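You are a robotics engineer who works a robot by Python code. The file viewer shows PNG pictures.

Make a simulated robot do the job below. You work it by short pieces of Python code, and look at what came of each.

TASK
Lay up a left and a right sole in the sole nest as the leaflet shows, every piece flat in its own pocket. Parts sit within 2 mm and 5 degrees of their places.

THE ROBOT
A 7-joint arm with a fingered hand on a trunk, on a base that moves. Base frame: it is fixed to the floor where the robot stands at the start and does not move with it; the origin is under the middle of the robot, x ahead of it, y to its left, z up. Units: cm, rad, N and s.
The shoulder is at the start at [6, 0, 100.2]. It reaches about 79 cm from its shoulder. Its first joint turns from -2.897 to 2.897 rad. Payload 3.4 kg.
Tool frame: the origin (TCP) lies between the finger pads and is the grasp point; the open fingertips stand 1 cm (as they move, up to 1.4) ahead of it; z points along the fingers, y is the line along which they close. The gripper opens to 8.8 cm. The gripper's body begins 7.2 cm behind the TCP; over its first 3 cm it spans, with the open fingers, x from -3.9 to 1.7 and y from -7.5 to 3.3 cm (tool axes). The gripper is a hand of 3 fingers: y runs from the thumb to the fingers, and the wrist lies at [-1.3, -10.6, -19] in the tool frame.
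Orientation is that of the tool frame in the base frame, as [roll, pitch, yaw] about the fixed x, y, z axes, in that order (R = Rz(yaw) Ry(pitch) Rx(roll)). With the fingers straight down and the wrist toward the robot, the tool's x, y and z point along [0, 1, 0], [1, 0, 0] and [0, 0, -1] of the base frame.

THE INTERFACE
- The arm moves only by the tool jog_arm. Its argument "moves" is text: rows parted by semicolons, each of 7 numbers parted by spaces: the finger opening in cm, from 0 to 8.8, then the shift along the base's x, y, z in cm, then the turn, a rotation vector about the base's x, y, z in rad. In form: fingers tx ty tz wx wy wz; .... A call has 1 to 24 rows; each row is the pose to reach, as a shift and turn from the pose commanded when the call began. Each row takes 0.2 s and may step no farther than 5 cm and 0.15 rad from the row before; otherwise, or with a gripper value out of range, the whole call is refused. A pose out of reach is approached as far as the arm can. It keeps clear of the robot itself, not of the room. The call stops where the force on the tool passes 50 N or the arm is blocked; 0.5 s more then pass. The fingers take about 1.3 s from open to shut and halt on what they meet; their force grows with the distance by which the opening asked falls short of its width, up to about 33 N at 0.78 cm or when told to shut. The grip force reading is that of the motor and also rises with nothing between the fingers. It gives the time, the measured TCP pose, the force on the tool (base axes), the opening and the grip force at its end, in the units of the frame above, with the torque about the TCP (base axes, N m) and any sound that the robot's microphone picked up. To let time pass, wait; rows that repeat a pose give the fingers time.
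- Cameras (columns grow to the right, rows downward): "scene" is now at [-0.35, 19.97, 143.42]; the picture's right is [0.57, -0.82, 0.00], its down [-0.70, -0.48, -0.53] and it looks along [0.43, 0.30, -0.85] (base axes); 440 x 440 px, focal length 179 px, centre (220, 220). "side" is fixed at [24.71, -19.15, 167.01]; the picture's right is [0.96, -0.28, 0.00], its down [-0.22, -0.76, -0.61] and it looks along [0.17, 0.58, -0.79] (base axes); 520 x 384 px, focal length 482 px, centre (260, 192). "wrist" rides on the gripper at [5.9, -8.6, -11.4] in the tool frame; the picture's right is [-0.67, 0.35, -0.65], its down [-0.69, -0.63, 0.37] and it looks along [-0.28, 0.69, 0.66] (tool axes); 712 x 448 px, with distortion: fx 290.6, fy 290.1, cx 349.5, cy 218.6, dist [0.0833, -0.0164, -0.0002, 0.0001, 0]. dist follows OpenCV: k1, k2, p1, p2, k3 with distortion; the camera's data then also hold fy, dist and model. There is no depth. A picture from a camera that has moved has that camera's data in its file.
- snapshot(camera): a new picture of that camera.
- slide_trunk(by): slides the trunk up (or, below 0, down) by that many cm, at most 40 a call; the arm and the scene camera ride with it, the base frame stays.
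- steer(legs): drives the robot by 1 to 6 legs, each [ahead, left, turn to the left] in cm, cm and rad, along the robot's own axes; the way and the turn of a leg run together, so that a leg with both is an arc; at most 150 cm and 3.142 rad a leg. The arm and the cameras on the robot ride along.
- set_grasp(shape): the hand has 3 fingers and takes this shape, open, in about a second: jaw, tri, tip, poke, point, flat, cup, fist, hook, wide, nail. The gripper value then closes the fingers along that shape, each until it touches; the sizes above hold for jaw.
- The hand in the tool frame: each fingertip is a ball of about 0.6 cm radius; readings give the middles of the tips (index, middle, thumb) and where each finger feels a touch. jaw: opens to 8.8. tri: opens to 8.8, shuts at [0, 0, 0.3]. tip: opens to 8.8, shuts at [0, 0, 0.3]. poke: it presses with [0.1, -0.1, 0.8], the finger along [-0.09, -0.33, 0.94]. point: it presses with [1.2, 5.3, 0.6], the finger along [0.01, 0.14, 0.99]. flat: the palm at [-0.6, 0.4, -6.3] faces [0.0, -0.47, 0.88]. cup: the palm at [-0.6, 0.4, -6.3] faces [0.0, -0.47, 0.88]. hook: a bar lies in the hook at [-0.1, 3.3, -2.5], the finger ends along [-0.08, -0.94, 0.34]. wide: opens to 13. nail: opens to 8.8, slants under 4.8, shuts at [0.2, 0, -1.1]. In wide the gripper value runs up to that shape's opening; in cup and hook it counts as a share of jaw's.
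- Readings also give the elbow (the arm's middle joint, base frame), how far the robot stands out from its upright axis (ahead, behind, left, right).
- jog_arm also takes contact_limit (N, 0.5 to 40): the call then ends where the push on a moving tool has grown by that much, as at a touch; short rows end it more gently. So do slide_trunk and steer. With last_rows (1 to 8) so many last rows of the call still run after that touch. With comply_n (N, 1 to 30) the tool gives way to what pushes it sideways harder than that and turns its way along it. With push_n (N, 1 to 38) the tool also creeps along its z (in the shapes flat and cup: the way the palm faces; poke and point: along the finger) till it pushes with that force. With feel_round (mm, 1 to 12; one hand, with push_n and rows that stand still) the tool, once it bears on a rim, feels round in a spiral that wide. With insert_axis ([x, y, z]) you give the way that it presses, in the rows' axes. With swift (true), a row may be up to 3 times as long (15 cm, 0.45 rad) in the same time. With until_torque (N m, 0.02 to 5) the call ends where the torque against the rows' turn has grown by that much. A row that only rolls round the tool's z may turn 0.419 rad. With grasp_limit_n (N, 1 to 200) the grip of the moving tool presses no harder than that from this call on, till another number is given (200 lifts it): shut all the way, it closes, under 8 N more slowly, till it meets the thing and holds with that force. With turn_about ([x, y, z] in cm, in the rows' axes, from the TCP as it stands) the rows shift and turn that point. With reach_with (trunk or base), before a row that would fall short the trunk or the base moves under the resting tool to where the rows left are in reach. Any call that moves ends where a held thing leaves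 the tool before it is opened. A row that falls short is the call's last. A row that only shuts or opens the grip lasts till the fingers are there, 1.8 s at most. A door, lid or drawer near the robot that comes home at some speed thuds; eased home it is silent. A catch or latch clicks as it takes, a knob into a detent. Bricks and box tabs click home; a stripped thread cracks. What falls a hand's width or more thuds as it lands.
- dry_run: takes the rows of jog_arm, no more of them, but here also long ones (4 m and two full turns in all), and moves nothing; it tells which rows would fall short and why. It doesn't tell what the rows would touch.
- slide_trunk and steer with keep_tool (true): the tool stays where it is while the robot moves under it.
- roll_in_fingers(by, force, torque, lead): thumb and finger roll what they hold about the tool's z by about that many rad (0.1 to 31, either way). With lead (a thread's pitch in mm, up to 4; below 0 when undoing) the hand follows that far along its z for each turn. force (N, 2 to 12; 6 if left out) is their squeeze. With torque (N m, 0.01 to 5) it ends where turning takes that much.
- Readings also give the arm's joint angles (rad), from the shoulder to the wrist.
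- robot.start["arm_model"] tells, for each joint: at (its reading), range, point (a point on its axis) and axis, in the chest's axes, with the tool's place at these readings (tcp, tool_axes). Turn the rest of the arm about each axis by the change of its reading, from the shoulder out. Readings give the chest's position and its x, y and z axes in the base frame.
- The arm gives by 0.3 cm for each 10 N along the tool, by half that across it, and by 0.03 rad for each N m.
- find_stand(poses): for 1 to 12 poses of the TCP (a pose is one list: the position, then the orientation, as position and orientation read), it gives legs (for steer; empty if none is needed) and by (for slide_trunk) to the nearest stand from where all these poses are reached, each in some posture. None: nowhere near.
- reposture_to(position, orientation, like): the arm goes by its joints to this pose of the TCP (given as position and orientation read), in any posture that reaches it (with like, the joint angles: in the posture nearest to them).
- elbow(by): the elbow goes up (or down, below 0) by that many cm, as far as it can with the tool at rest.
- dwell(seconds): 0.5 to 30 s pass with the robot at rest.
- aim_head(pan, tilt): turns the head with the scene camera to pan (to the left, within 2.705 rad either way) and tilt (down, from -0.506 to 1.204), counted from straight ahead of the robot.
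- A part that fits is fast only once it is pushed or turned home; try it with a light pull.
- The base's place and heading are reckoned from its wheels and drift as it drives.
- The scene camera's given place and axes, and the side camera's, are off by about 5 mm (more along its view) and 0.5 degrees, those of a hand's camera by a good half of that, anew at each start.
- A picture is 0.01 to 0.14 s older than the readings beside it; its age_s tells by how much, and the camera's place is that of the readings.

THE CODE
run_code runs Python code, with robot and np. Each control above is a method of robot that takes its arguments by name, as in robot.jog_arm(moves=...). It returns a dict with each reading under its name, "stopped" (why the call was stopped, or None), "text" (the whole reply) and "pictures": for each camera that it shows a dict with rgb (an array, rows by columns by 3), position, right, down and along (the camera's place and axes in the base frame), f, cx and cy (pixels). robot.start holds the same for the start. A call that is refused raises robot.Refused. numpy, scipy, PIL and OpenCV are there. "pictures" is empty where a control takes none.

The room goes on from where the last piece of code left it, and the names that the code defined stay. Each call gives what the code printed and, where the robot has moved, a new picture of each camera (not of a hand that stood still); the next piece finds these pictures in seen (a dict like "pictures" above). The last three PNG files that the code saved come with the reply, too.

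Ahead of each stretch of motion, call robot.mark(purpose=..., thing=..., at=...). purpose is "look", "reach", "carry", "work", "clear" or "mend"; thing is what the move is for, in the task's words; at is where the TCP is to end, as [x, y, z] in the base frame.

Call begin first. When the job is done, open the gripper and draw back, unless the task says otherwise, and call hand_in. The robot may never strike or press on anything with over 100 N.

Request:
begin()

```text
The code runs in /workdir/runs/start0.
time_s: 0.0
position: [6.32, 37.76, 105.95]
orientation: [-3.141, 0.002, 1.57]
force: [-1.0, -1.2, -0.1]
ft_torque: [0.0, -0.01, 0.02]
finger_gap: 8.75
grasp_force: 0.0
shape: jaw
fingertips: [[0.56, 4.91, 0.17], [-0.87, 5.0, 0.31], [0.09, -5.01, 0.09]]
joint angles: [-1.7, 0.122, 0.157, 1.58, -0.635, 1.637, 1.88]
elbow: [4.87, 6.11, 125.55]
trunk travel left (down, up): [-47.5, 11.5]
robot x, y, heading: [-0.22, 0.17, -0.0]
stands out: [24.5, 24.5, 45.5, 23.6]
chest position: [-0.17, 0.05, 100.14]
chest axes: [[1.0, 0.0, 0.001], [0.0, 1.0, -0.0011], [-0.001, 0.0011, 1.0]]
head pan, tilt: [0.606, 1.018]
at 0 s; pictures: scene, wrist, side
```

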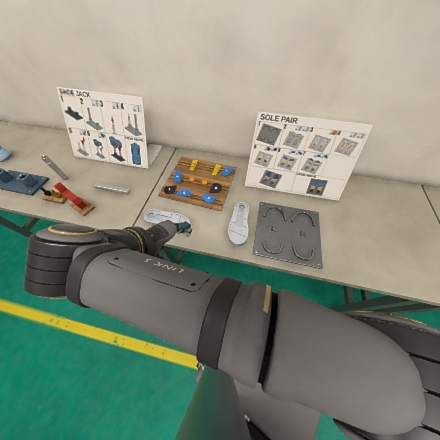

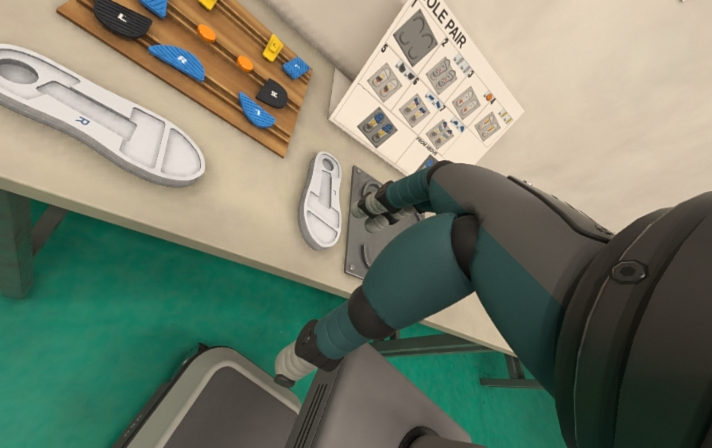

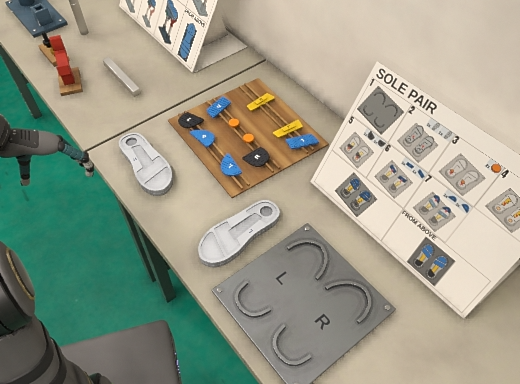

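```python
from PIL import Image
import cv2, os
print(os.getcwd())
st=robot.start
print({k:v for k,v in st.items() if k not in('pictures','text')})
for k,p in st['pictures'].items():
    print(k,{a:b for a,b in p.items() if a!='rgb'},p['rgb'].shape)
def up(p,box,s,name):
    rgb=p['rgb'] if isinstance(p,dict) else p
    im=Image.fromarray(rgb.astype(np.uint8)).crop(box)
    im=im.resize((int(im.width*s),int(im.height*s)),Image.LANCZOS); im.save(name); return im
P0=st['pictures']
up(P0['side'],(300,50,520,330),4.5,'a.png')
up(P0['scene'],(230,100,390,280),6,'b.png')
up(P0['wrist'],(320,0,540,190),5,'c.png')
```

```text
/workdir/runs/start0
{'stopped': None, 'time_s': 0.0, 'position': [6.32, 37.76, 105.95], 'orientation': [-3.141, 0.002, 1.57], 'force': [-1.0, -1.2, -0.1], 'ft_torque': [0.0, -0.01, 0.02], 'finger_gap': 8.75, 'grasp_force': 0.0, 'shape': 'jaw', 'fingertips': [[0.56, 4.91, 0.17], [-0.87, 5.0, 0.31], [0.09, -5.01, 0.09]], 'joint angles': [-1.7, 0.122, 0.157, 1.58, -0.635, 1.637, 1.88], 'elbow': [4.87, 6.11, 125.55], 'trunk travel left (down, up)': [-47.5, 11.5], 'robot x, y, heading': [-0.22, 0.17, -0.0], 'stands out': [24.5, 24.5, 45.5, 23.6], 'chest position': [-0.17, 0.05, 100.14], 'chest axes': [[1.0, 0.0, 0.001], [0.0, 1.0, -0.0011], [-0.001, 0.0011, 1.0]], 'head pan, tilt': [0.606, 1.018], 'arm_model': {'at': [-1.70047, 0.12287, 0.15725, 1.579, -0.63582, 1.63729, 1.8792], 'range': [[-2.86234, 2.86234], [-1.46608, 2.05949], [-2.56563, 2.56563], [0.03491, 2.56563], [-2.86234, 2.86234], [-2.00713, 2.00713], [-3.00197, 3.00197]], 'point': [[6.09, -0.09, -15.32], [6.1, -0.11, 0.03], [5.99, 0.83, 7.78], [4.75, 6.28, 25.46], [1.89, 16.17, 27.59], [-4.07, 36.26, 24.89], [0.14, 36.26, 19.3]], 'axis': [[-0.001, 0.0011, -1.0], [-0.9916, -0.1293, 0.0009], [-0.0148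, 0.1204, 0.9926], [-0.9592, -0.2819, 0.0199], [-0.2821, 0.9508, -0.1277], [-0.7616, -0.3029, -0.5729], [0.6009, 0.001, -0.7993]], 'slides': [False, False, False, False, False, False, False], 'tcp': [6.5, 37.55, 5.9], 'tool_axes': [[0.0, 1.0, 0.0012], [1.0, 0.0, -0.0011], [-0.0011, 0.0012, -1.0]]}}
scene {'position': array([ -0.35,  19.97, 143.42]), 'right': array([ 0.5693, -0.8221,  0.0015]), 'down': array([-0.6986, -0.4847, -0.5264]), 'along': array([ 0.4335,  0.2986, -0.8503]), 'f': 179.1, 'cx': 220.0, 'cy': 220.0, 'age_s': 0.046} (440, 440, 3)
wrist {'position': array([ -2.24,  43.58, 117.22]), 'right': array([ 0.349 , -0.6691,  0.6562]), 'down': array([-0.6289, -0.6862, -0.3653]), 'along': array([ 0.6948, -0.2852, -0.6603]), 'f': 290.6, 'cx': 349.5, 'cy': 218.6, 'fy': 290.1, 'dist': array([ 0.0833, -0.0164, -0.0002,  0.0001,  0.    ]), 'model': 'radial', 'age_s': 0.016} (448, 712, 3)
side {'position': array([ 24.71, -19.15, 167.01]), 'right': array([ 0.9605, -0.2783,  0.    ]), 'down': array([-0.2211, -0.7629, -0.6076]), 'along': array([ 0.1691,  0.5836, -0.7943]), 'f': 481.7, 'cx': 260.0, 'cy': 192.0, 'age_s': 0.098} (384, 520, 3)
at 0 s; pictures: a.png, b.png, c.png
```

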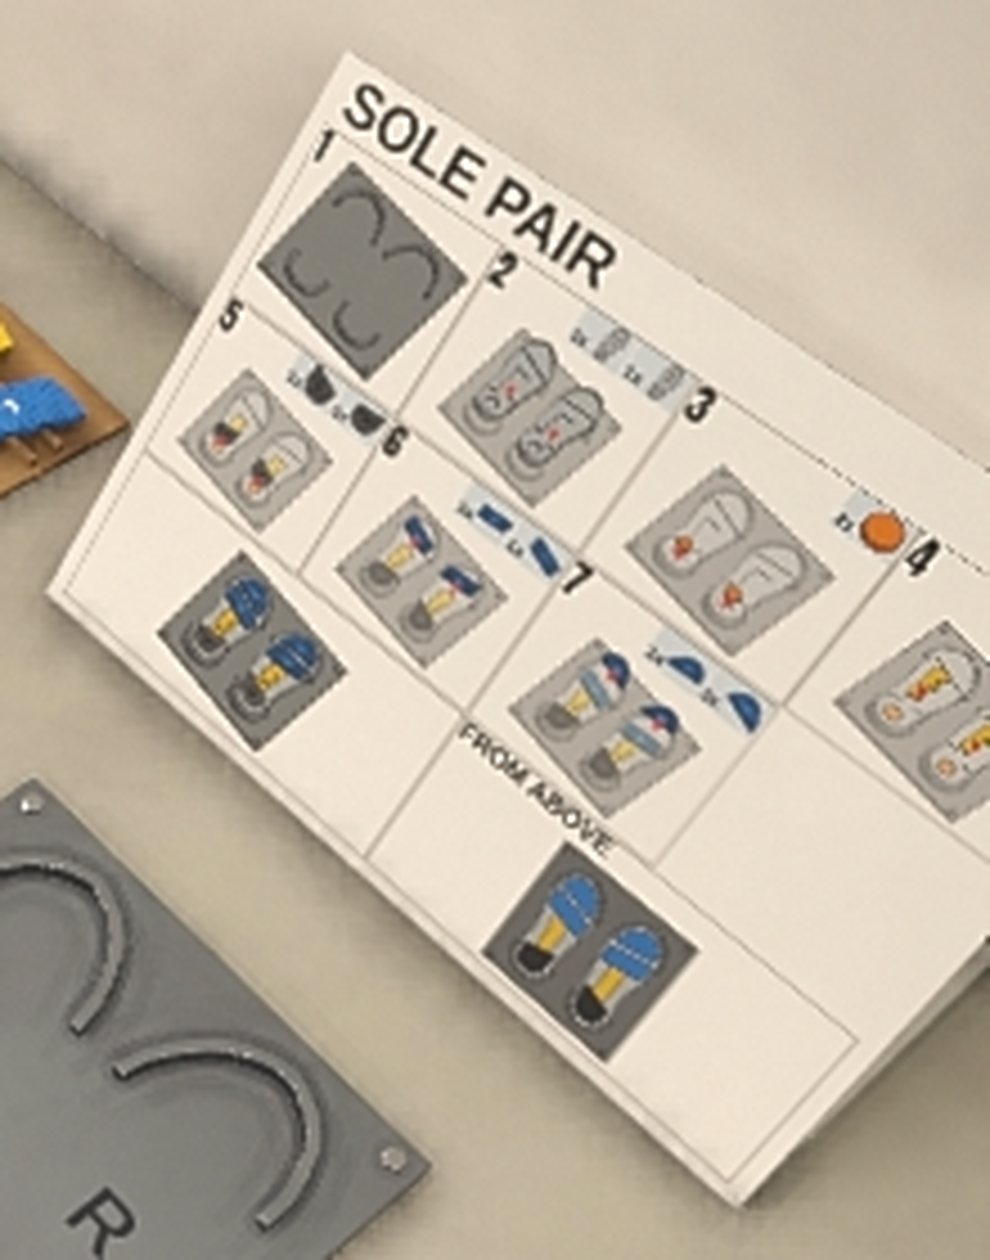

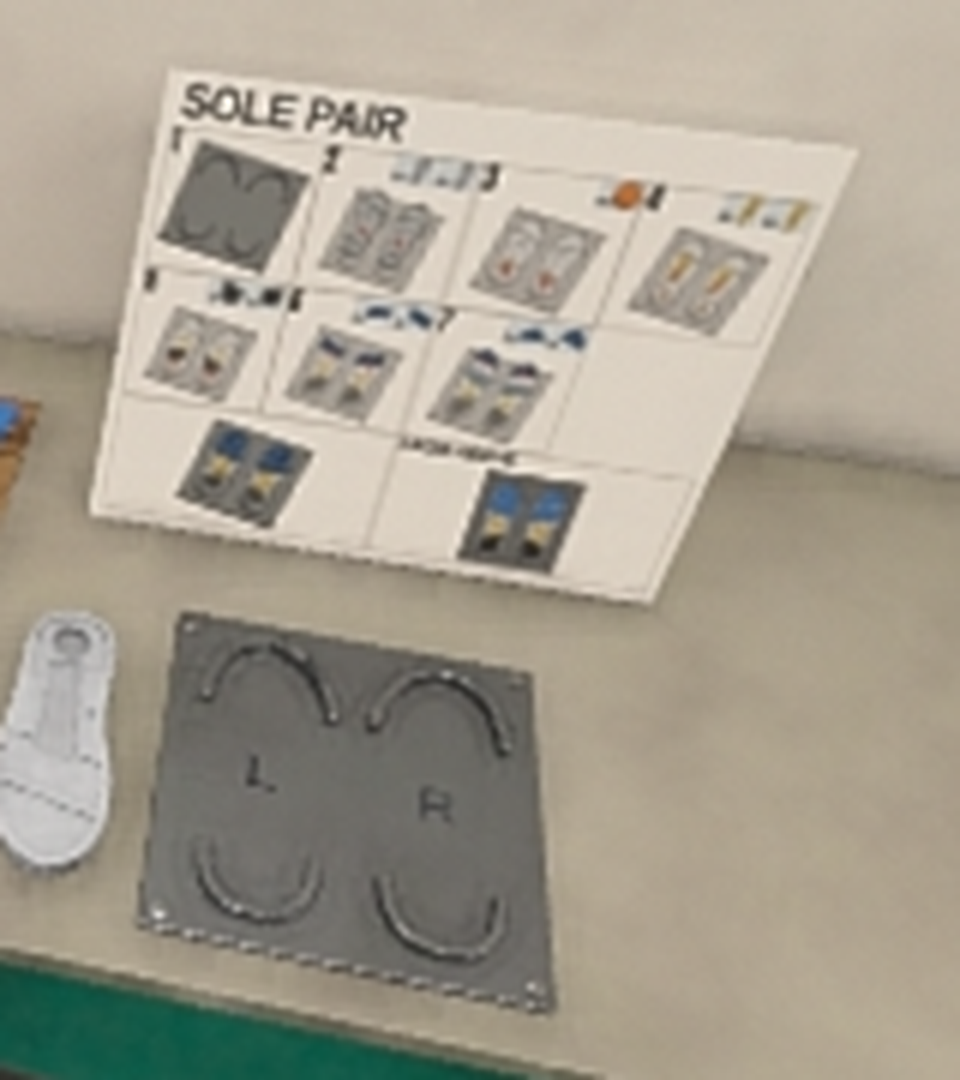

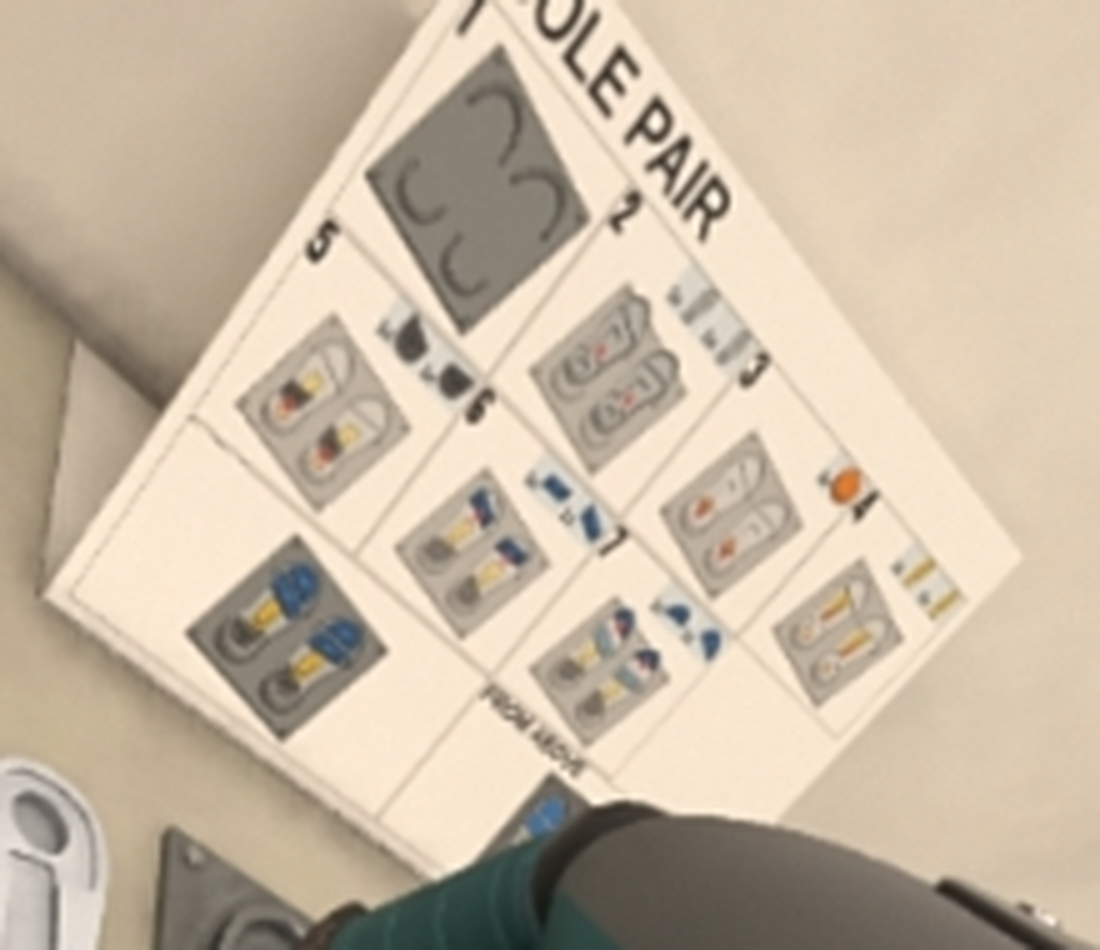

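```python
up(P0['side'],(155,65,345,210),6,'a.png')
up(P0['side'],(100,120,410,384),4,'b.png')
up(P0['wrist'],(0,0,360,260),3.5,'c.png')
```

```text
at 0 s; pictures: a.png, b.png, c.png
```

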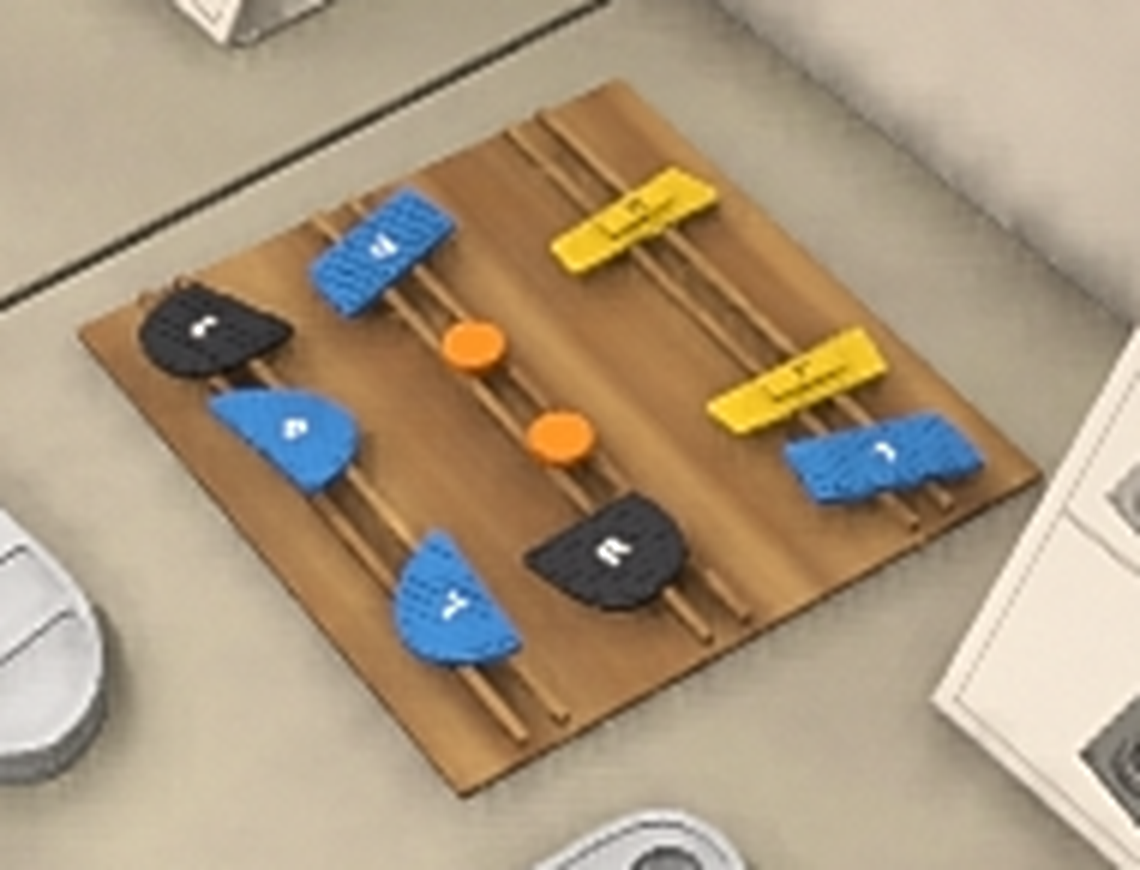

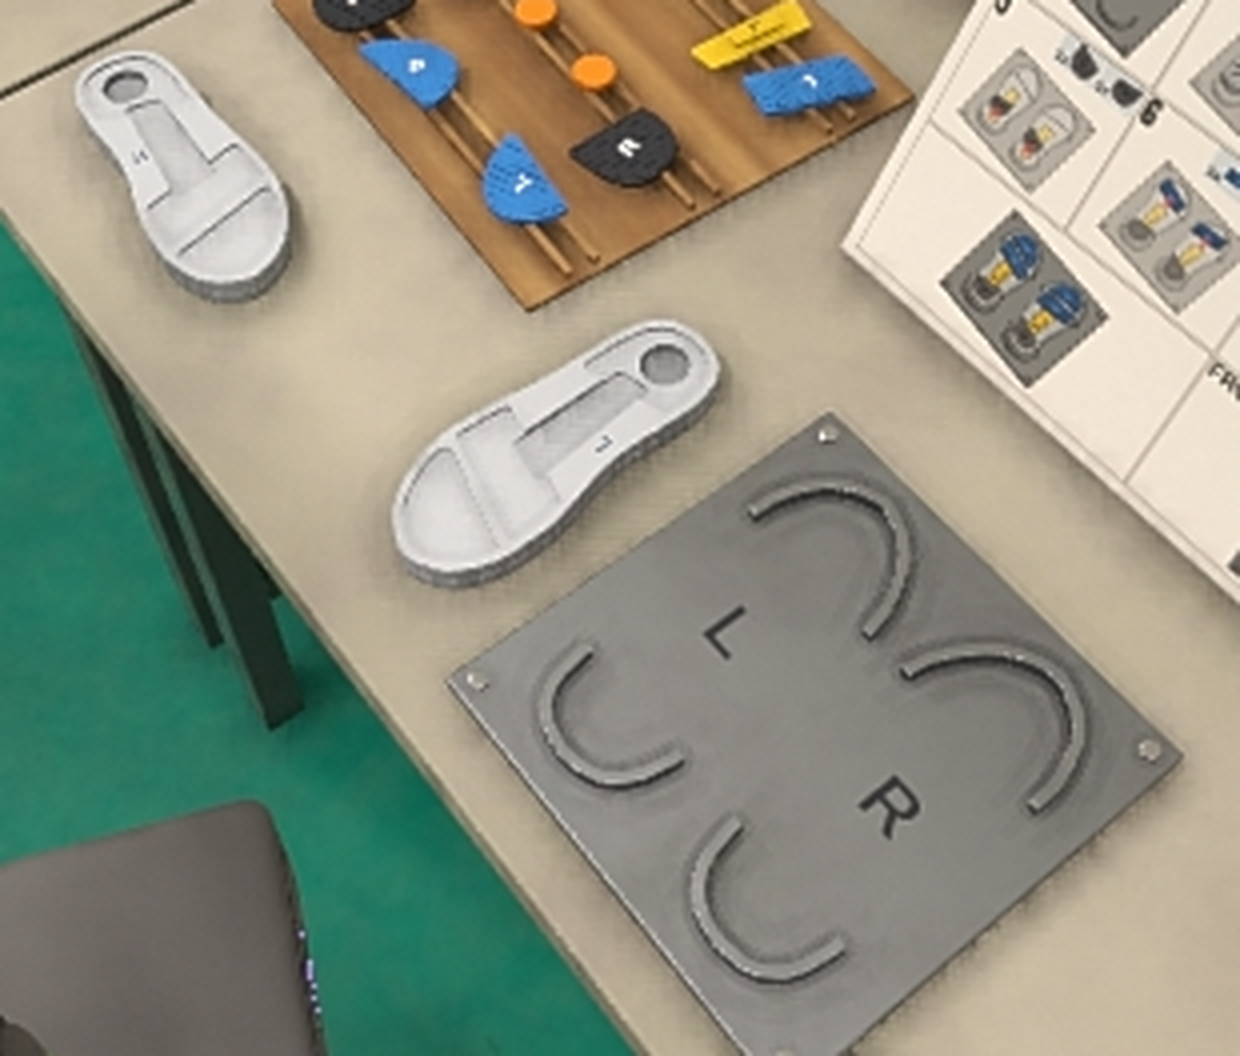

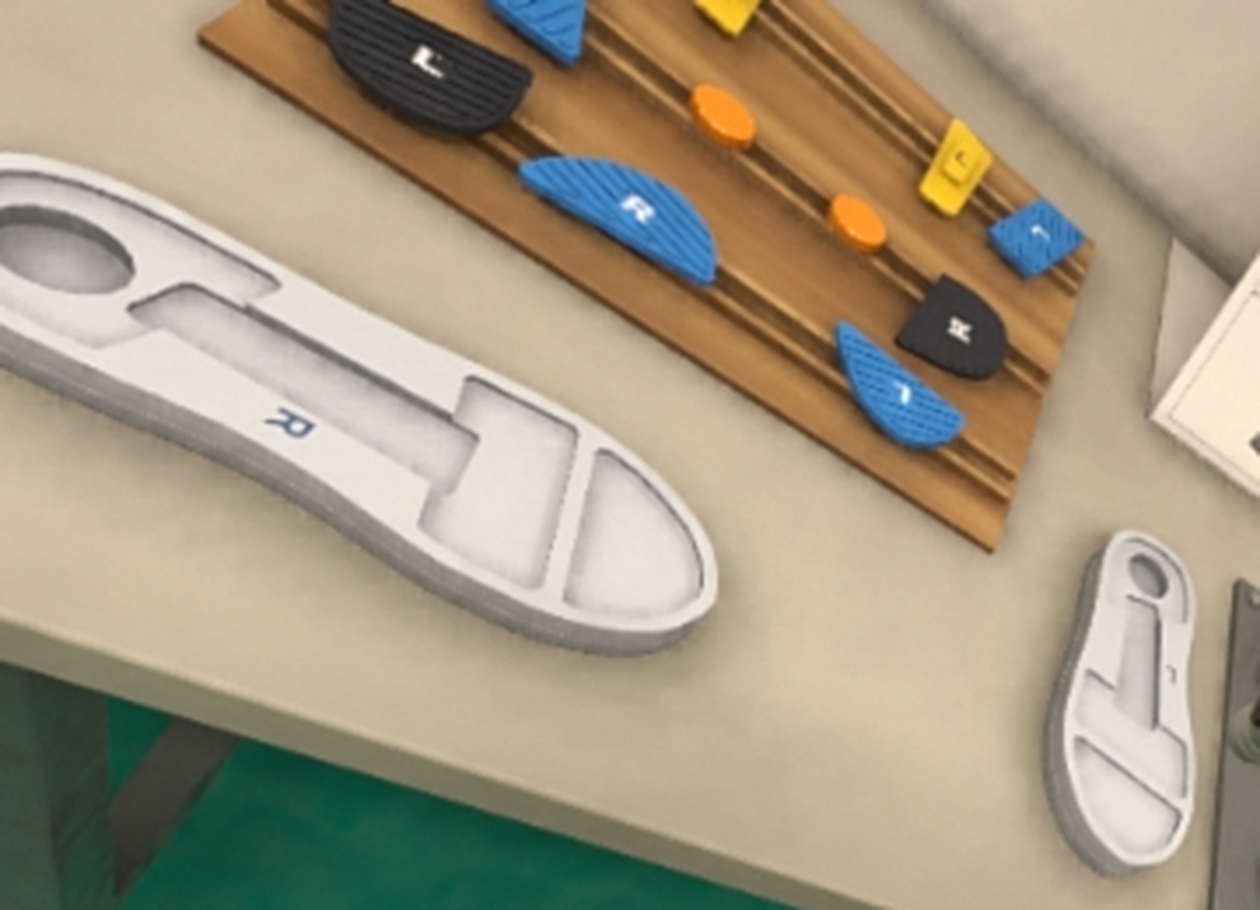

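```python
from scipy.spatial.transform import Rotation as Rot
from scipy.optimize import least_squares
def camR(c):
    R=np.array([c['right'],c['down'],c['along']],float)
    U,_,Vt=np.linalg.svd(R); return U@Vt
def proj(c,X):
    X=np.asarray(X,float); q=(X-np.asarray(c['position'],float))@camR(c).T
    x=q[...,0]/q[...,2]; y=q[...,1]/q[...,2]
    if 'dist' in c:
        k1,k2,p1,p2,k3=c['dist']; r2=x*x+y*y; d=1+k1*r2+k2*r2*r2+k3*r2**3
        x,y=x*d+2*p1*x*y+p2*(r2+2*x*x), y*d+p1*(r2+2*y*y)+2*p2*x*y
    return np.stack([c['f']*x+c['cx'],c.get('fy',c['f'])*y+c['cy']],-1)
def ray(c,uv):
    uv=np.asarray(uv,float)
    xd=(uv[...,0]-c['cx'])/c['f']; yd=(uv[...,1]-c['cy'])/c.get('fy',c['f'])
    x,y=xd.copy(),yd.copy()
    if 'dist' in c:
        k1,k2,p1,p2,k3=c['dist']
        for _ in range(30):
            r2=x*x+y*y; d=1+k1*r2+k2*r2*r2+k3*r2**3
            x,y=(xd-(2*p1*x*y+p2*(r2+2*x*x)))/d,(yd-(p1*(r2+2*y*y)+2*p2*x*y))/d
    v=np.stack([x,y,np.ones_like(x)],-1)@camR(c)
    return v/np.linalg.norm(v,axis=-1,keepdims=True)
def onz(c,uv,z):
    v=ray(c,uv); p=np.asarray(c['position'],float)
    t=(z-p[2])/v[...,2]; return p+v*t[...,None]
def tri(obs):
    A=np.zeros((3,3));b=np.zeros(3)
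    for c,uv in obs:
        v=ray(c,uv);M=np.eye(3)-np.outer(v,v);A+=M;b+=M@c['position']
    X=np.linalg.solve(A,b); return X,[np.round(proj(c,X)-uv,1) for c,uv in obs]
def avgsnap(cam,n=6):
    ps=[robot.snapshot(camera=cam)['pictures'][cam] for _ in range(n)]
    c=dict(ps[-1]); c['rgb']=np.mean([p['rgb'].astype(np.float32) for p in ps],0); return c
S0=avgsnap('side'); C0=avgsnap('scene'); W0=avgsnap('wrist')
print(np.std(S0['rgb']-P0['side']['rgb']),np.std(W0['rgb']-P0['wrist']['rgb']))
def sideA(x,y): return np.array([155+x/6,65+y/6])
def wr(x,y): return np.array([x/3.5,y/3.5])
for n,a,b in [('board near right',sideA(462,796),wr(992,550)),('board near left',sideA(80,330),wr(198,38)),('board far right',sideA(1042,475),wr(1095,243)),('or1',sideA(475,343),wr(723,114)),('or2',sideA(561,435),wr(857,221))]:
    print(n,tri([(S0,a),(W0,b)]))
up(C0,(130,130,340,290),6,'a.png')
```

```text
0.8440595 1.9805151
board near right (array([36.40454547, 44.43478336, 80.00073439]), [array([-0.8,  2.2]), array([ 0.2, -3.1])])
board near left (array([26.94368263, 73.2752614 , 79.59061495]), [array([-0.1,  2.4]), array([-2. , -6.4])])
board far right (array([63.23750768, 53.59237659, 80.01639869]), [array([-0.3,  2.3]), array([ 0.1, -2.9])])
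or1 (array([42.60305582, 65.99998357, 81.34732737]), [array([-0.1,  2.5]), array([-0.6, -4.8])])
or2 (array([44.6033205 , 59.84355867, 81.39701634]), [array([-0.3,  2.6]), array([-0.2, -4.4])])
at 0 s; pictures: a.png
```

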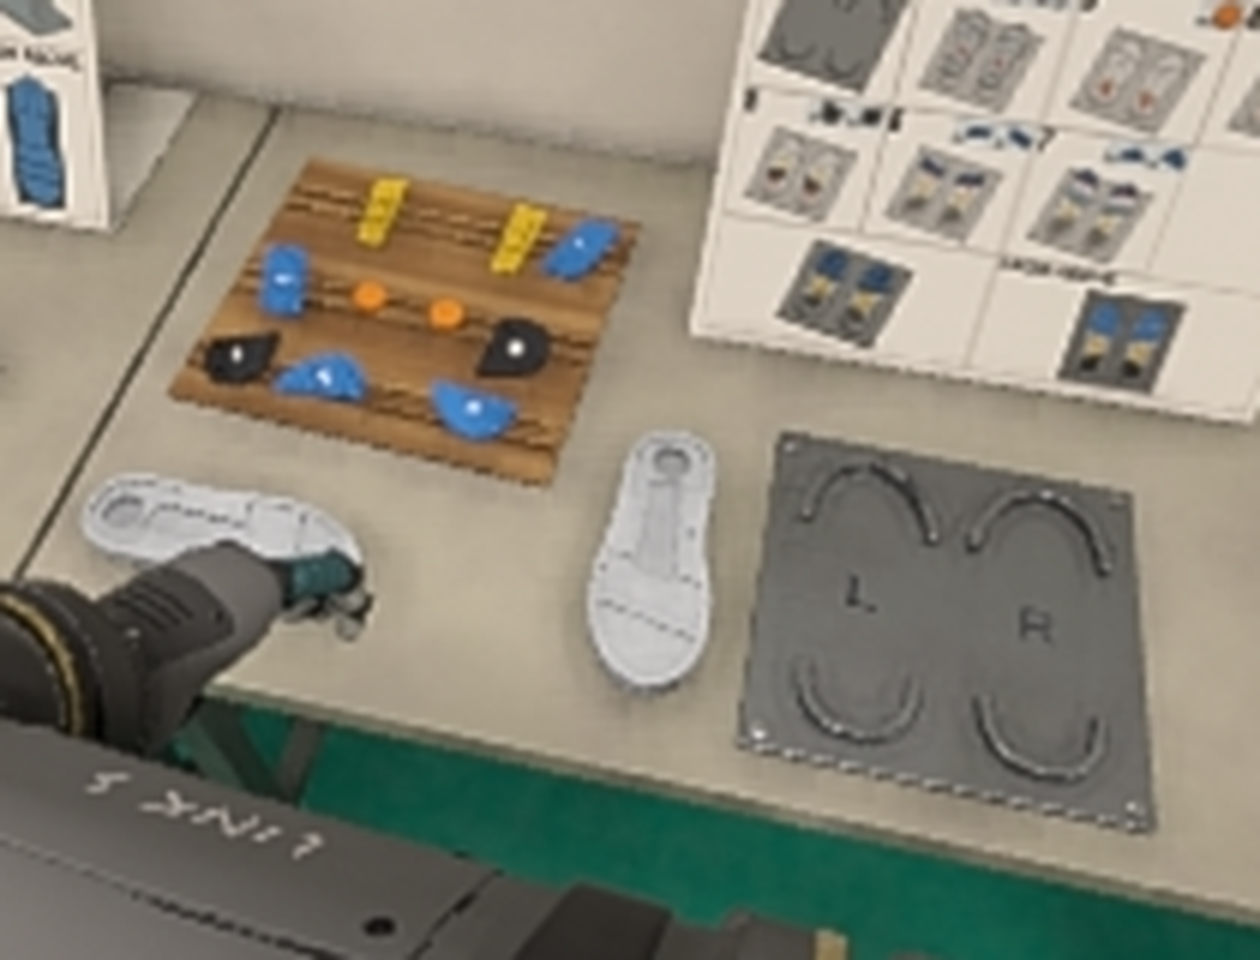

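```python
def ortho(c,x0,x1,y0,y1,z,s=12,grid=5,name=None):
    # image: up = +x, left = +y
    H=int((x1-x0)*s);W=int((y1-y0)*s)
    xs=x1-(np.arange(H)+.5)/s; ys=y1-(np.arange(W)+.5)/s
    X=np.stack([np.repeat(xs[:,None],W,1),np.repeat(ys[None],H,0),np.full((H,W),z)],-1)
    uv=proj(c,X).astype(np.float32)
    q=(X-c['position'])@camR(c).T
    bad=(q[...,2]<=0)|(np.hypot(q[...,0],q[...,1])/np.maximum(q[...,2],1e-6)>1.75)
    uv[bad]=-100
    im=cv2.remap(np.asarray(c['rgb'],np.float32),uv[...,0]-PO,uv[...,1]-PO,cv2.INTER_CUBIC)
    im=np.clip(im,0,255).astype(np.uint8).copy()
    if grid:
        for x in np.arange(np.ceil(x0/grid)*grid,x1,grid):
            r=int((x1-x)*s); 
            cv2.putText(im,'%g'%x,(2,r-2),0,0.45,(255,0,0),1)
            for y in np.arange(np.ceil(y0/grid)*grid,y1,grid):
                cc=int((y1-y)*s); cv2.drawMarker(im,(cc,r),(255,0,0),cv2.MARKER_CROSS,6,1)
        for y in np.arange(np.ceil(y0/grid)*grid,y1,grid):
            cc=int((y1-y)*s); cv2.putText(im,'%g'%y,(cc+2,12),0,0.45,(255,0,0),1)
    if name: Image.fromarray(im).save(name)
    return im
PO=0.5
ortho(S0,5,80,-10,85,80.5,name='a.png'); ortho(W0,5,80,-10,85,80.5,name='b.png'); ortho(C0,5,80,-10,85,80.5,name='c.png');
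```

```text
at 0 s; pictures: a.png, b.png, c.png
```

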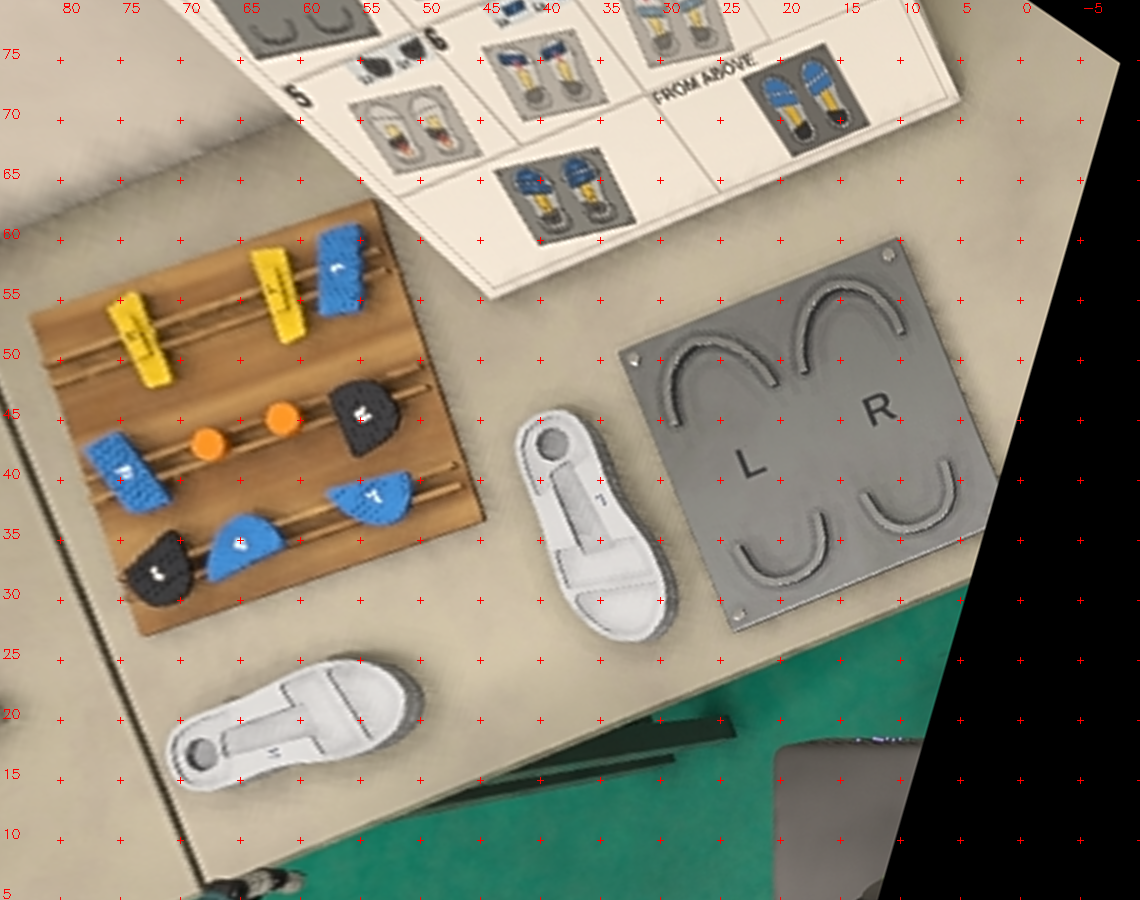

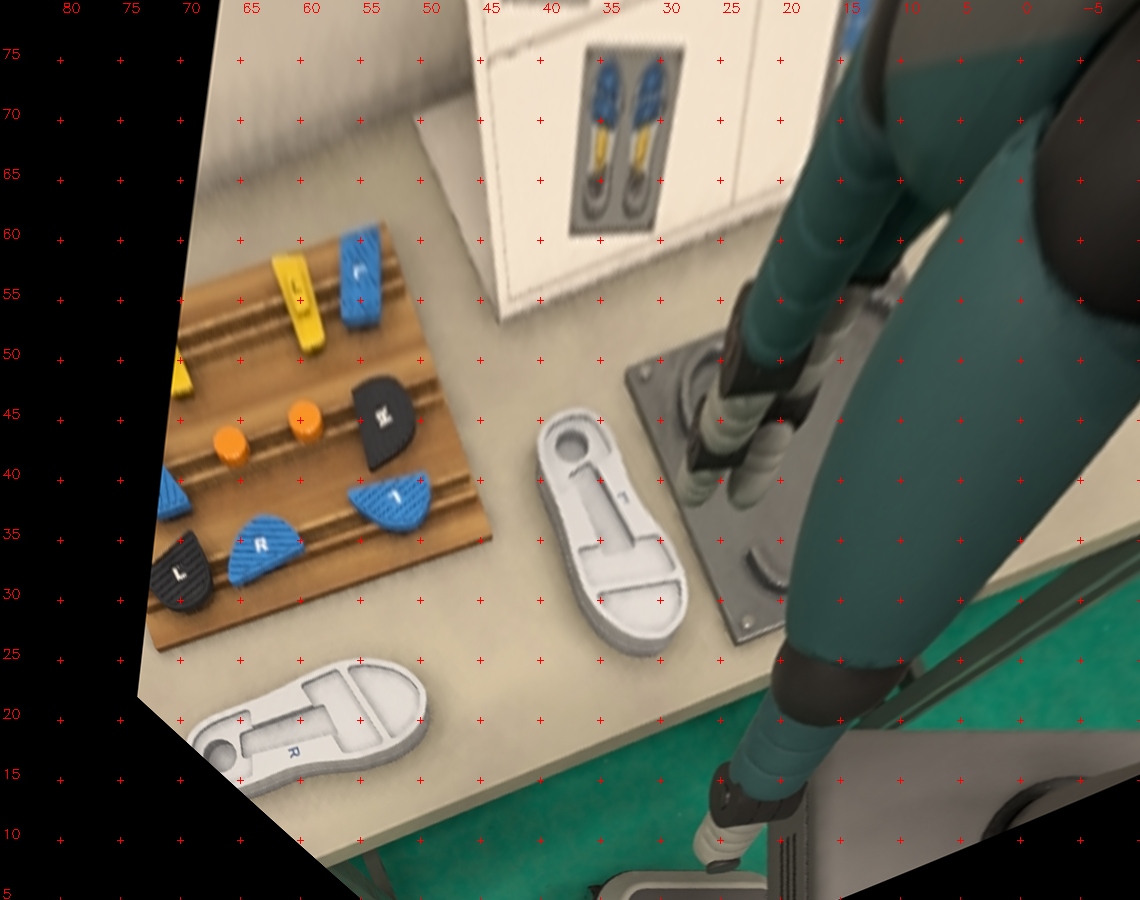

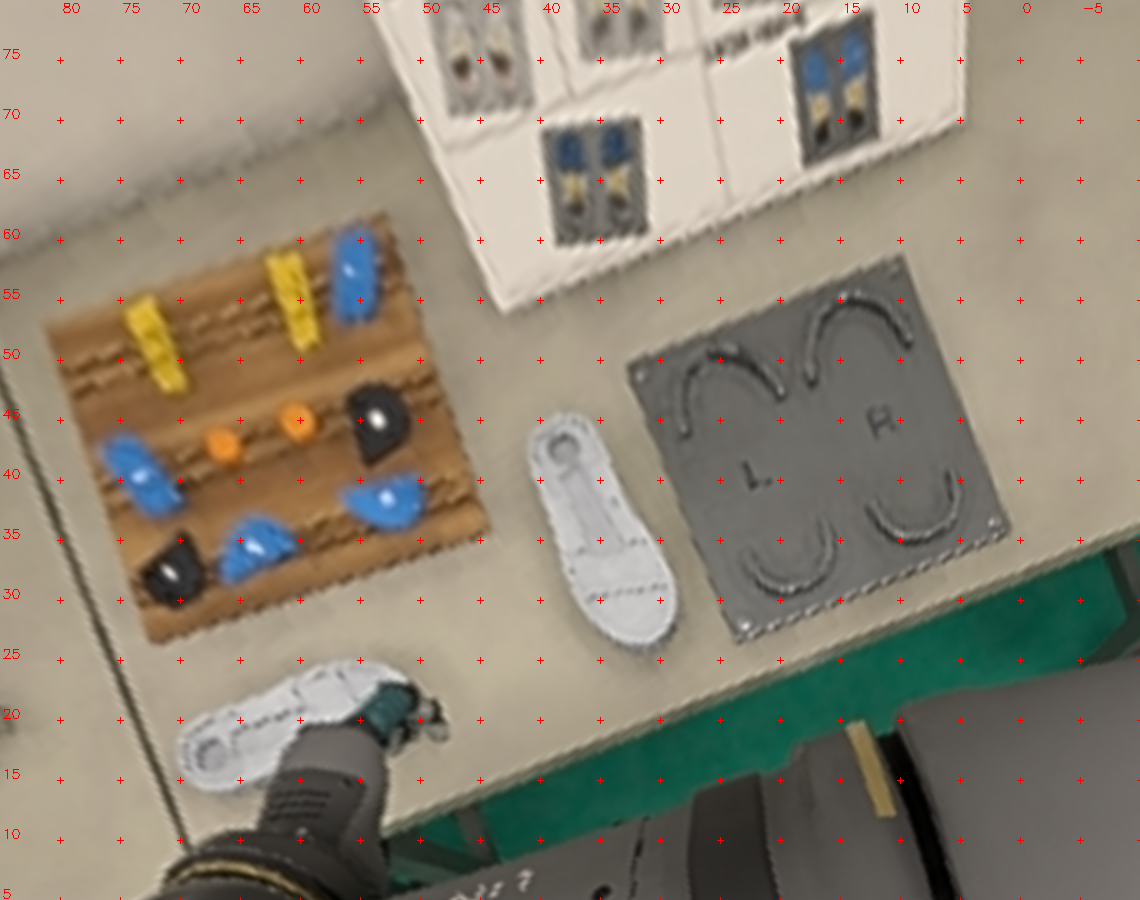

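```python
up(S0,(0,220,220,384),5,'a.png'); up(W0,(80,180,560,448),2.6,'b.png'); up(C0,(0,180,440,440),2.6,'c.png')
# leaflet corners
def sideL(x,y): return np.array([300+x/4.5,50+y/4.5])
def scL(x,y): return np.array([230+x/6,100+y/6])
def wrL(x,y): return np.array([320+x/5,y/5])
print('TL',tri([(S0,sideL(347,50)),(C0,scL(170,70))]))
print('BL',tri([(S0,sideL(46,592)),(C0,scL(90,513)),(W0,wrL(42,595))]))
print('BR',tri([(S0,sideL(738,1208)),(C0,scL(652,605))]))
print('TR',tri([(W0,wrL(1022,555)),(C0,scL(858,150))]))
am=st['arm_model']; AT=np.array(am['at']); PT=np.array(am['point']); AX=np.array(am['axis']); AX/=np.linalg.norm(AX,axis=1)[:,None]; RG=np.array(am['range'])
TA=np.array(am['tool_axes']).T; TC=np.array(am['tcp'])
def fk(q,full=False):
    R=np.eye(3);t=np.zeros(3);pts=[];axs=[]
    for i in range(7):
        pts.append(R@PT[i]+t); axs.append(R@AX[i])
        Ri=Rot.from_rotvec(AX[i]*(q[i]-AT[i])).as_matrix()
        t=t+R@(PT[i]-Ri@PT[i]); R=R@Ri
    if full: return R@TC+t,R@TA,np.array(pts),np.array(axs)
    return R@TC+t,R@TA
print(fk(AT)); print(fk(np.array([0,0,0,0,0,0,0.]),True))
```

```text
TL (array([ 68.85933338,  49.69461188, 106.33987602]), [array([-0.3,  3.1]), array([-0.4, -1.7])])
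BL (array([54.75307704, 43.65665293, 80.01314342]), [array([-0.8,  3.1]), array([-0.1, -0.5]), array([ 0.2, -2.3])])
BR (array([71.60836134,  4.67394447, 79.62915035]), [array([-1.2,  3.2]), array([-0.3, -1.4])])
TR (array([ 85.08856408,  10.26452443, 105.69678162]), [array([-0.,  0.]), array([-0., -0.])])
(array([ 6.5 , 37.55,  5.9 ]), array([[ 0.    ,  1.    , -0.0011],
       [ 1.    ,  0.    ,  0.0012],
       [ 0.0012, -0.0011, -1.    ]]))
(array([ 9.14669361,  1.07525981, 78.65915736]), array([[-4.07389559e-05, -7.98108504e-01,  6.02515184e-01],
       [ 9.99999977e-01, -7.68012157e-04, -9.47968490e-04],
       [ 1.21852391e-03,  6.02514262e-01,  7.98108517e-01]]), array([[ 6.09000000e+00, -9.00000000e-02, -1.53200000e+01],
       [ 6.10295297e+00, -1.01177119e-01,  3.00067522e-02],
       [ 6.10963468e+00, -1.15651749e-01,  7.83756372e+00],
       [ 9.54890372e+00, -1.31655554e-01,  2.60582572e+01],
       [ 6.12937212e+00, -1.45656077e-01,  3.59998470e+01],
       [ 6.14923431e+00, -1.69212565e-01,  5.71284710e+01],
       [ 6.16407532e+00, -1.81073287e-01,  6.41264592e+01]]), array([[-9.99998895e-04,  1.09999878e-03, -9.99998895e-01],
       [ 1.11185594e-05,  9.99999338e-01,  1.15061841e-03],
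       [ 9.54314342e-04, -1.14932847e-03,  9.99998884e-01],
       [-5.87179745e-05,  9.99999328e-01,  1.15752544e-03],
       [ 8.54842568e-04, -1.13890332e-03,  9.99998986e-01],
       [ 1.13015827e-05,  9.99999341e-01,  1.14826451e-03],
       [ 9.07053621e-04, -1.17764487e-03,  9.99998895e-01]]))
at 0 s; pictures: a.png, b.png, c.png
```

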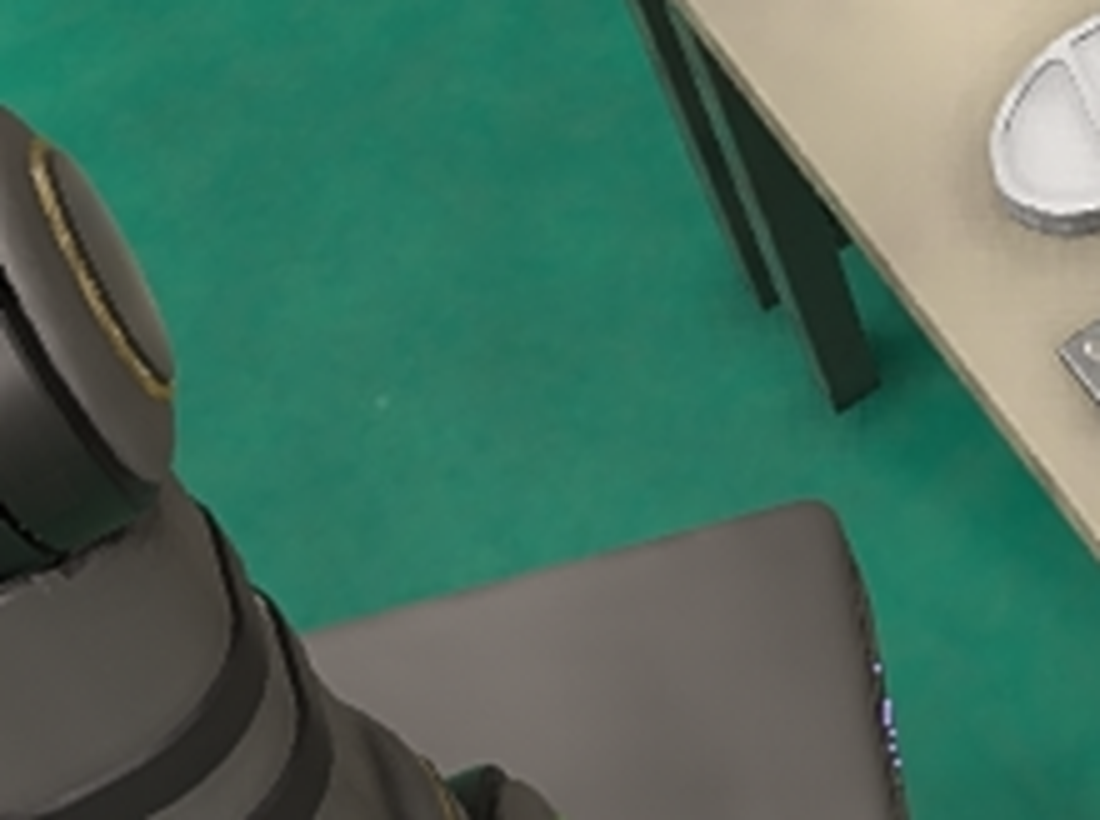

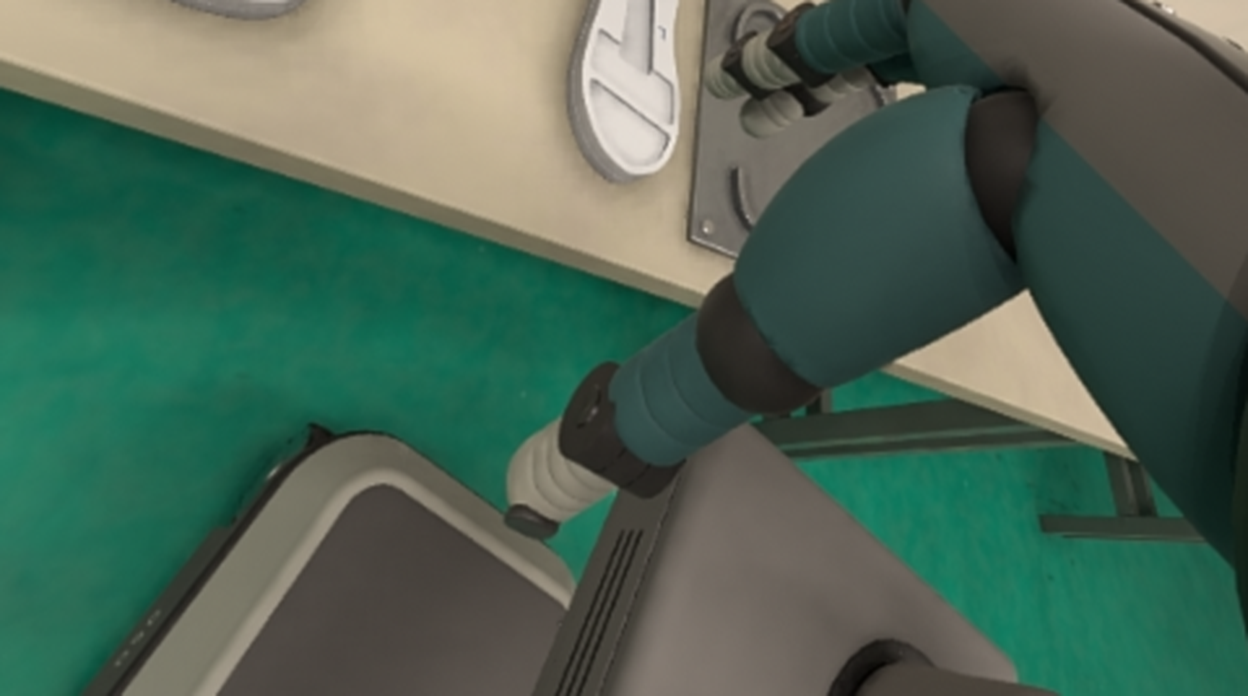

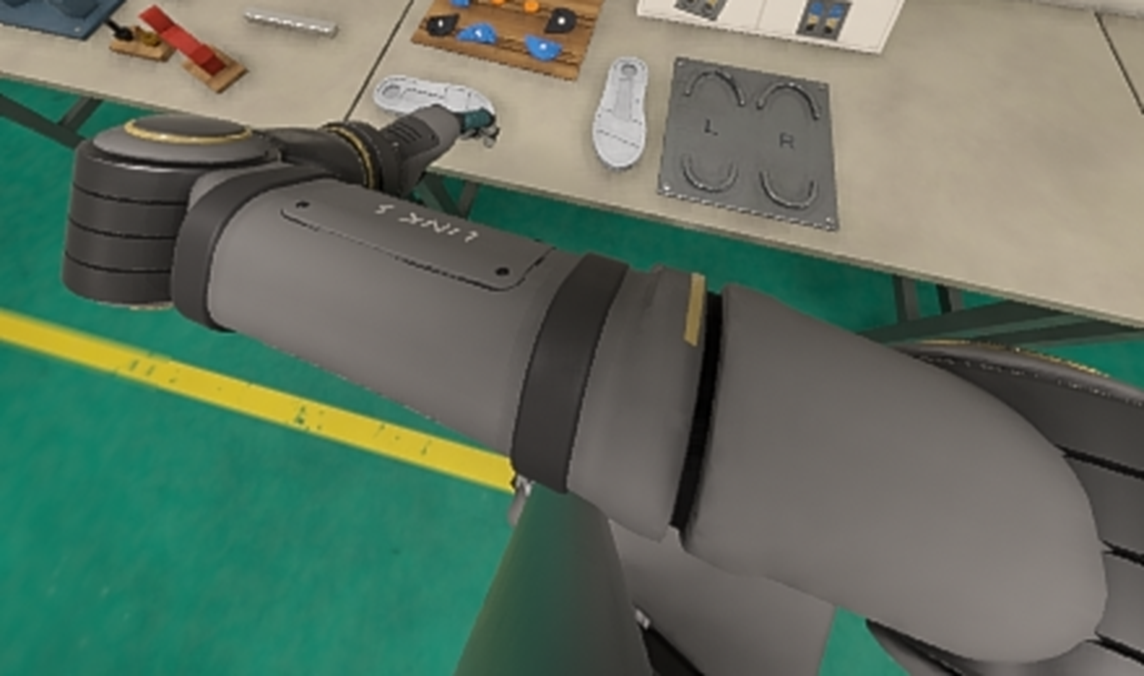

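```python
TH=np.arctan2(0.375,0.927); U=np.array([np.cos(TH),np.sin(TH),0]); V=np.array([-np.sin(TH),np.cos(TH),0])
def uv_(X): X=np.asarray(X); return np.round(np.array([X@U,X@V,X[2]]),1)
def wb(x,y): return np.array([80+x/2.6,180+y/2.6])
def cb(x,y): return np.array([x/2.6,180+y/2.6])
print('box corner',tri([(S0,np.array([822/5,220+502/5])),(W0,wb(748,425))]))
for z in(70,75,80): print(z,onz(W0,wb(748,425),z),onz(W0,wb(1018,672),z),onz(S0,np.array([822/5,220+502/5]),z))
print('left leg foot',uv_(onz(S0,np.array([840/5,220+410/5]),0)),uv_(onz(S0,np.array([878/5,220+385/5]),0)), 'other',uv_(onz(S0,np.array([770/5,220+308/5]),0)))
print('right foot',uv_(onz(W0,wb(1043,530),0)),uv_(onz(W0,wb(1135,520),0)))
for z in (10,20,30,40,50,60): print(z,'bar',uv_(onz(W0,wb(765,440),z)),uv_(onz(W0,wb(1000,425),z)),'|',uv_(onz(C0,cb(880,335),z)),uv_(onz(C0,cb(1100,325),z)))
print('edge',uv_(onz(W0,wb(0,62),79.6)),uv_(onz(W0,wb(690,288),79.6)),uv_(onz(W0,wb(1130,450),79.6)),uv_(onz(C0,cb(1140,322),79.6)))
def Rtool(psi,tx=0,ty=0):
    # psi: direction of tool y from U (deg, ccw)
    a=TH+np.radians(psi); y=np.array([np.cos(a),np.sin(a),0]); z=np.array([0,0,-1.]); x=np.cross(y,z)
    return np.stack([x,y,z],1)@Rot.from_rotvec(np.radians([tx,ty,0])).as_matrix()
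def pose(p,R): return list(map(float,p))+list(map(float,Rot.from_matrix(R).as_euler('xyz')))
print(Rtool(-22))
ps=[pose([52,72,82],Rtool(90)),pose([55,60.5,82],Rtool(90)),pose([57,55.5,82],Rtool(70)),pose([40,73,82],Rtool(100)),pose([53,14,83],Rtool(0)),pose([39,9,83],Rtool(90)),pose([19,60,81],Rtool(0))]
print(robot.find_stand(poses=ps)['text'])
```

```text
box corner (array([17.21654072, 17.95074978, 84.77306195]), [array([-2.9,  2.7]), array([ 0.3, -5.1])])
70 [25.1516715   5.93918363 70.        ] [ 24.87727893 -31.28096777  70.        ] [16.54722681 25.02842363 70.        ]
75 [22.25124038  9.92486939 75.        ] [ 22.00590251 -23.35413933  75.        ] [16.96794494 22.75142004 75.        ]
80 [19.35080926 13.91055516 80.        ] [ 19.13452609 -15.42731089  80.        ] [17.38866307 20.47441645 80.        ]
left leg foot [36.  54.1  0. ] [39.3 54.   0. ] other [36.2 64.6  0. ]
right foot [  36.1 -177.8    0. ] [  44.8 -232.4    0. ]
10 bar [ 38.1 -65.7  10. ] [  54.9 -146.9   10. ] | [ 36.9 -56.3  10. ] [  52.  -112.7   10. ]
20 bar [ 35.9 -55.7  20. ] [  51.1 -129.4   20. ] | [ 34.7 -50.7  20. ] [  48.6 -102.8   20. ]
30 bar [ 33.7 -45.8  30. ] [  47.3 -111.8   30. ] | [ 32.5 -45.1  30. ] [ 45.3 -93.   30. ]
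40 bar [ 31.4 -35.8  40. ] [ 43.5 -94.3  40. ] | [ 30.2 -39.5  40. ] [ 41.9 -83.1  40. ]
50 bar [ 29.2 -25.8  50. ] [ 39.7 -76.7  50. ] | [ 28.  -33.9  50. ] [ 38.6 -73.3  50. ]
60 bar [ 27.  -15.8  60. ] [ 36.  -59.2  60. ] | [ 25.8 -28.2  60. ] [ 35.2 -63.4  60. ]
edge [30.1 46.  79.6] [30.5 10.9 79.6] [ 30.6 -49.1  79.6] [ 30.1 -49.2  79.6]
[[-4.33643340e-04  9.99999906e-01  0.00000000e+00]
 [ 9.99999906e-01  4.33643340e-04  0.00000000e+00]
 [ 0.00000000e+00  0.00000000e+00 -1.00000000e+00]]
legs: [[15.0, 30.0, 0.0]]
by: 10.0
at 0 s; pictures: scene, wrist, side
```

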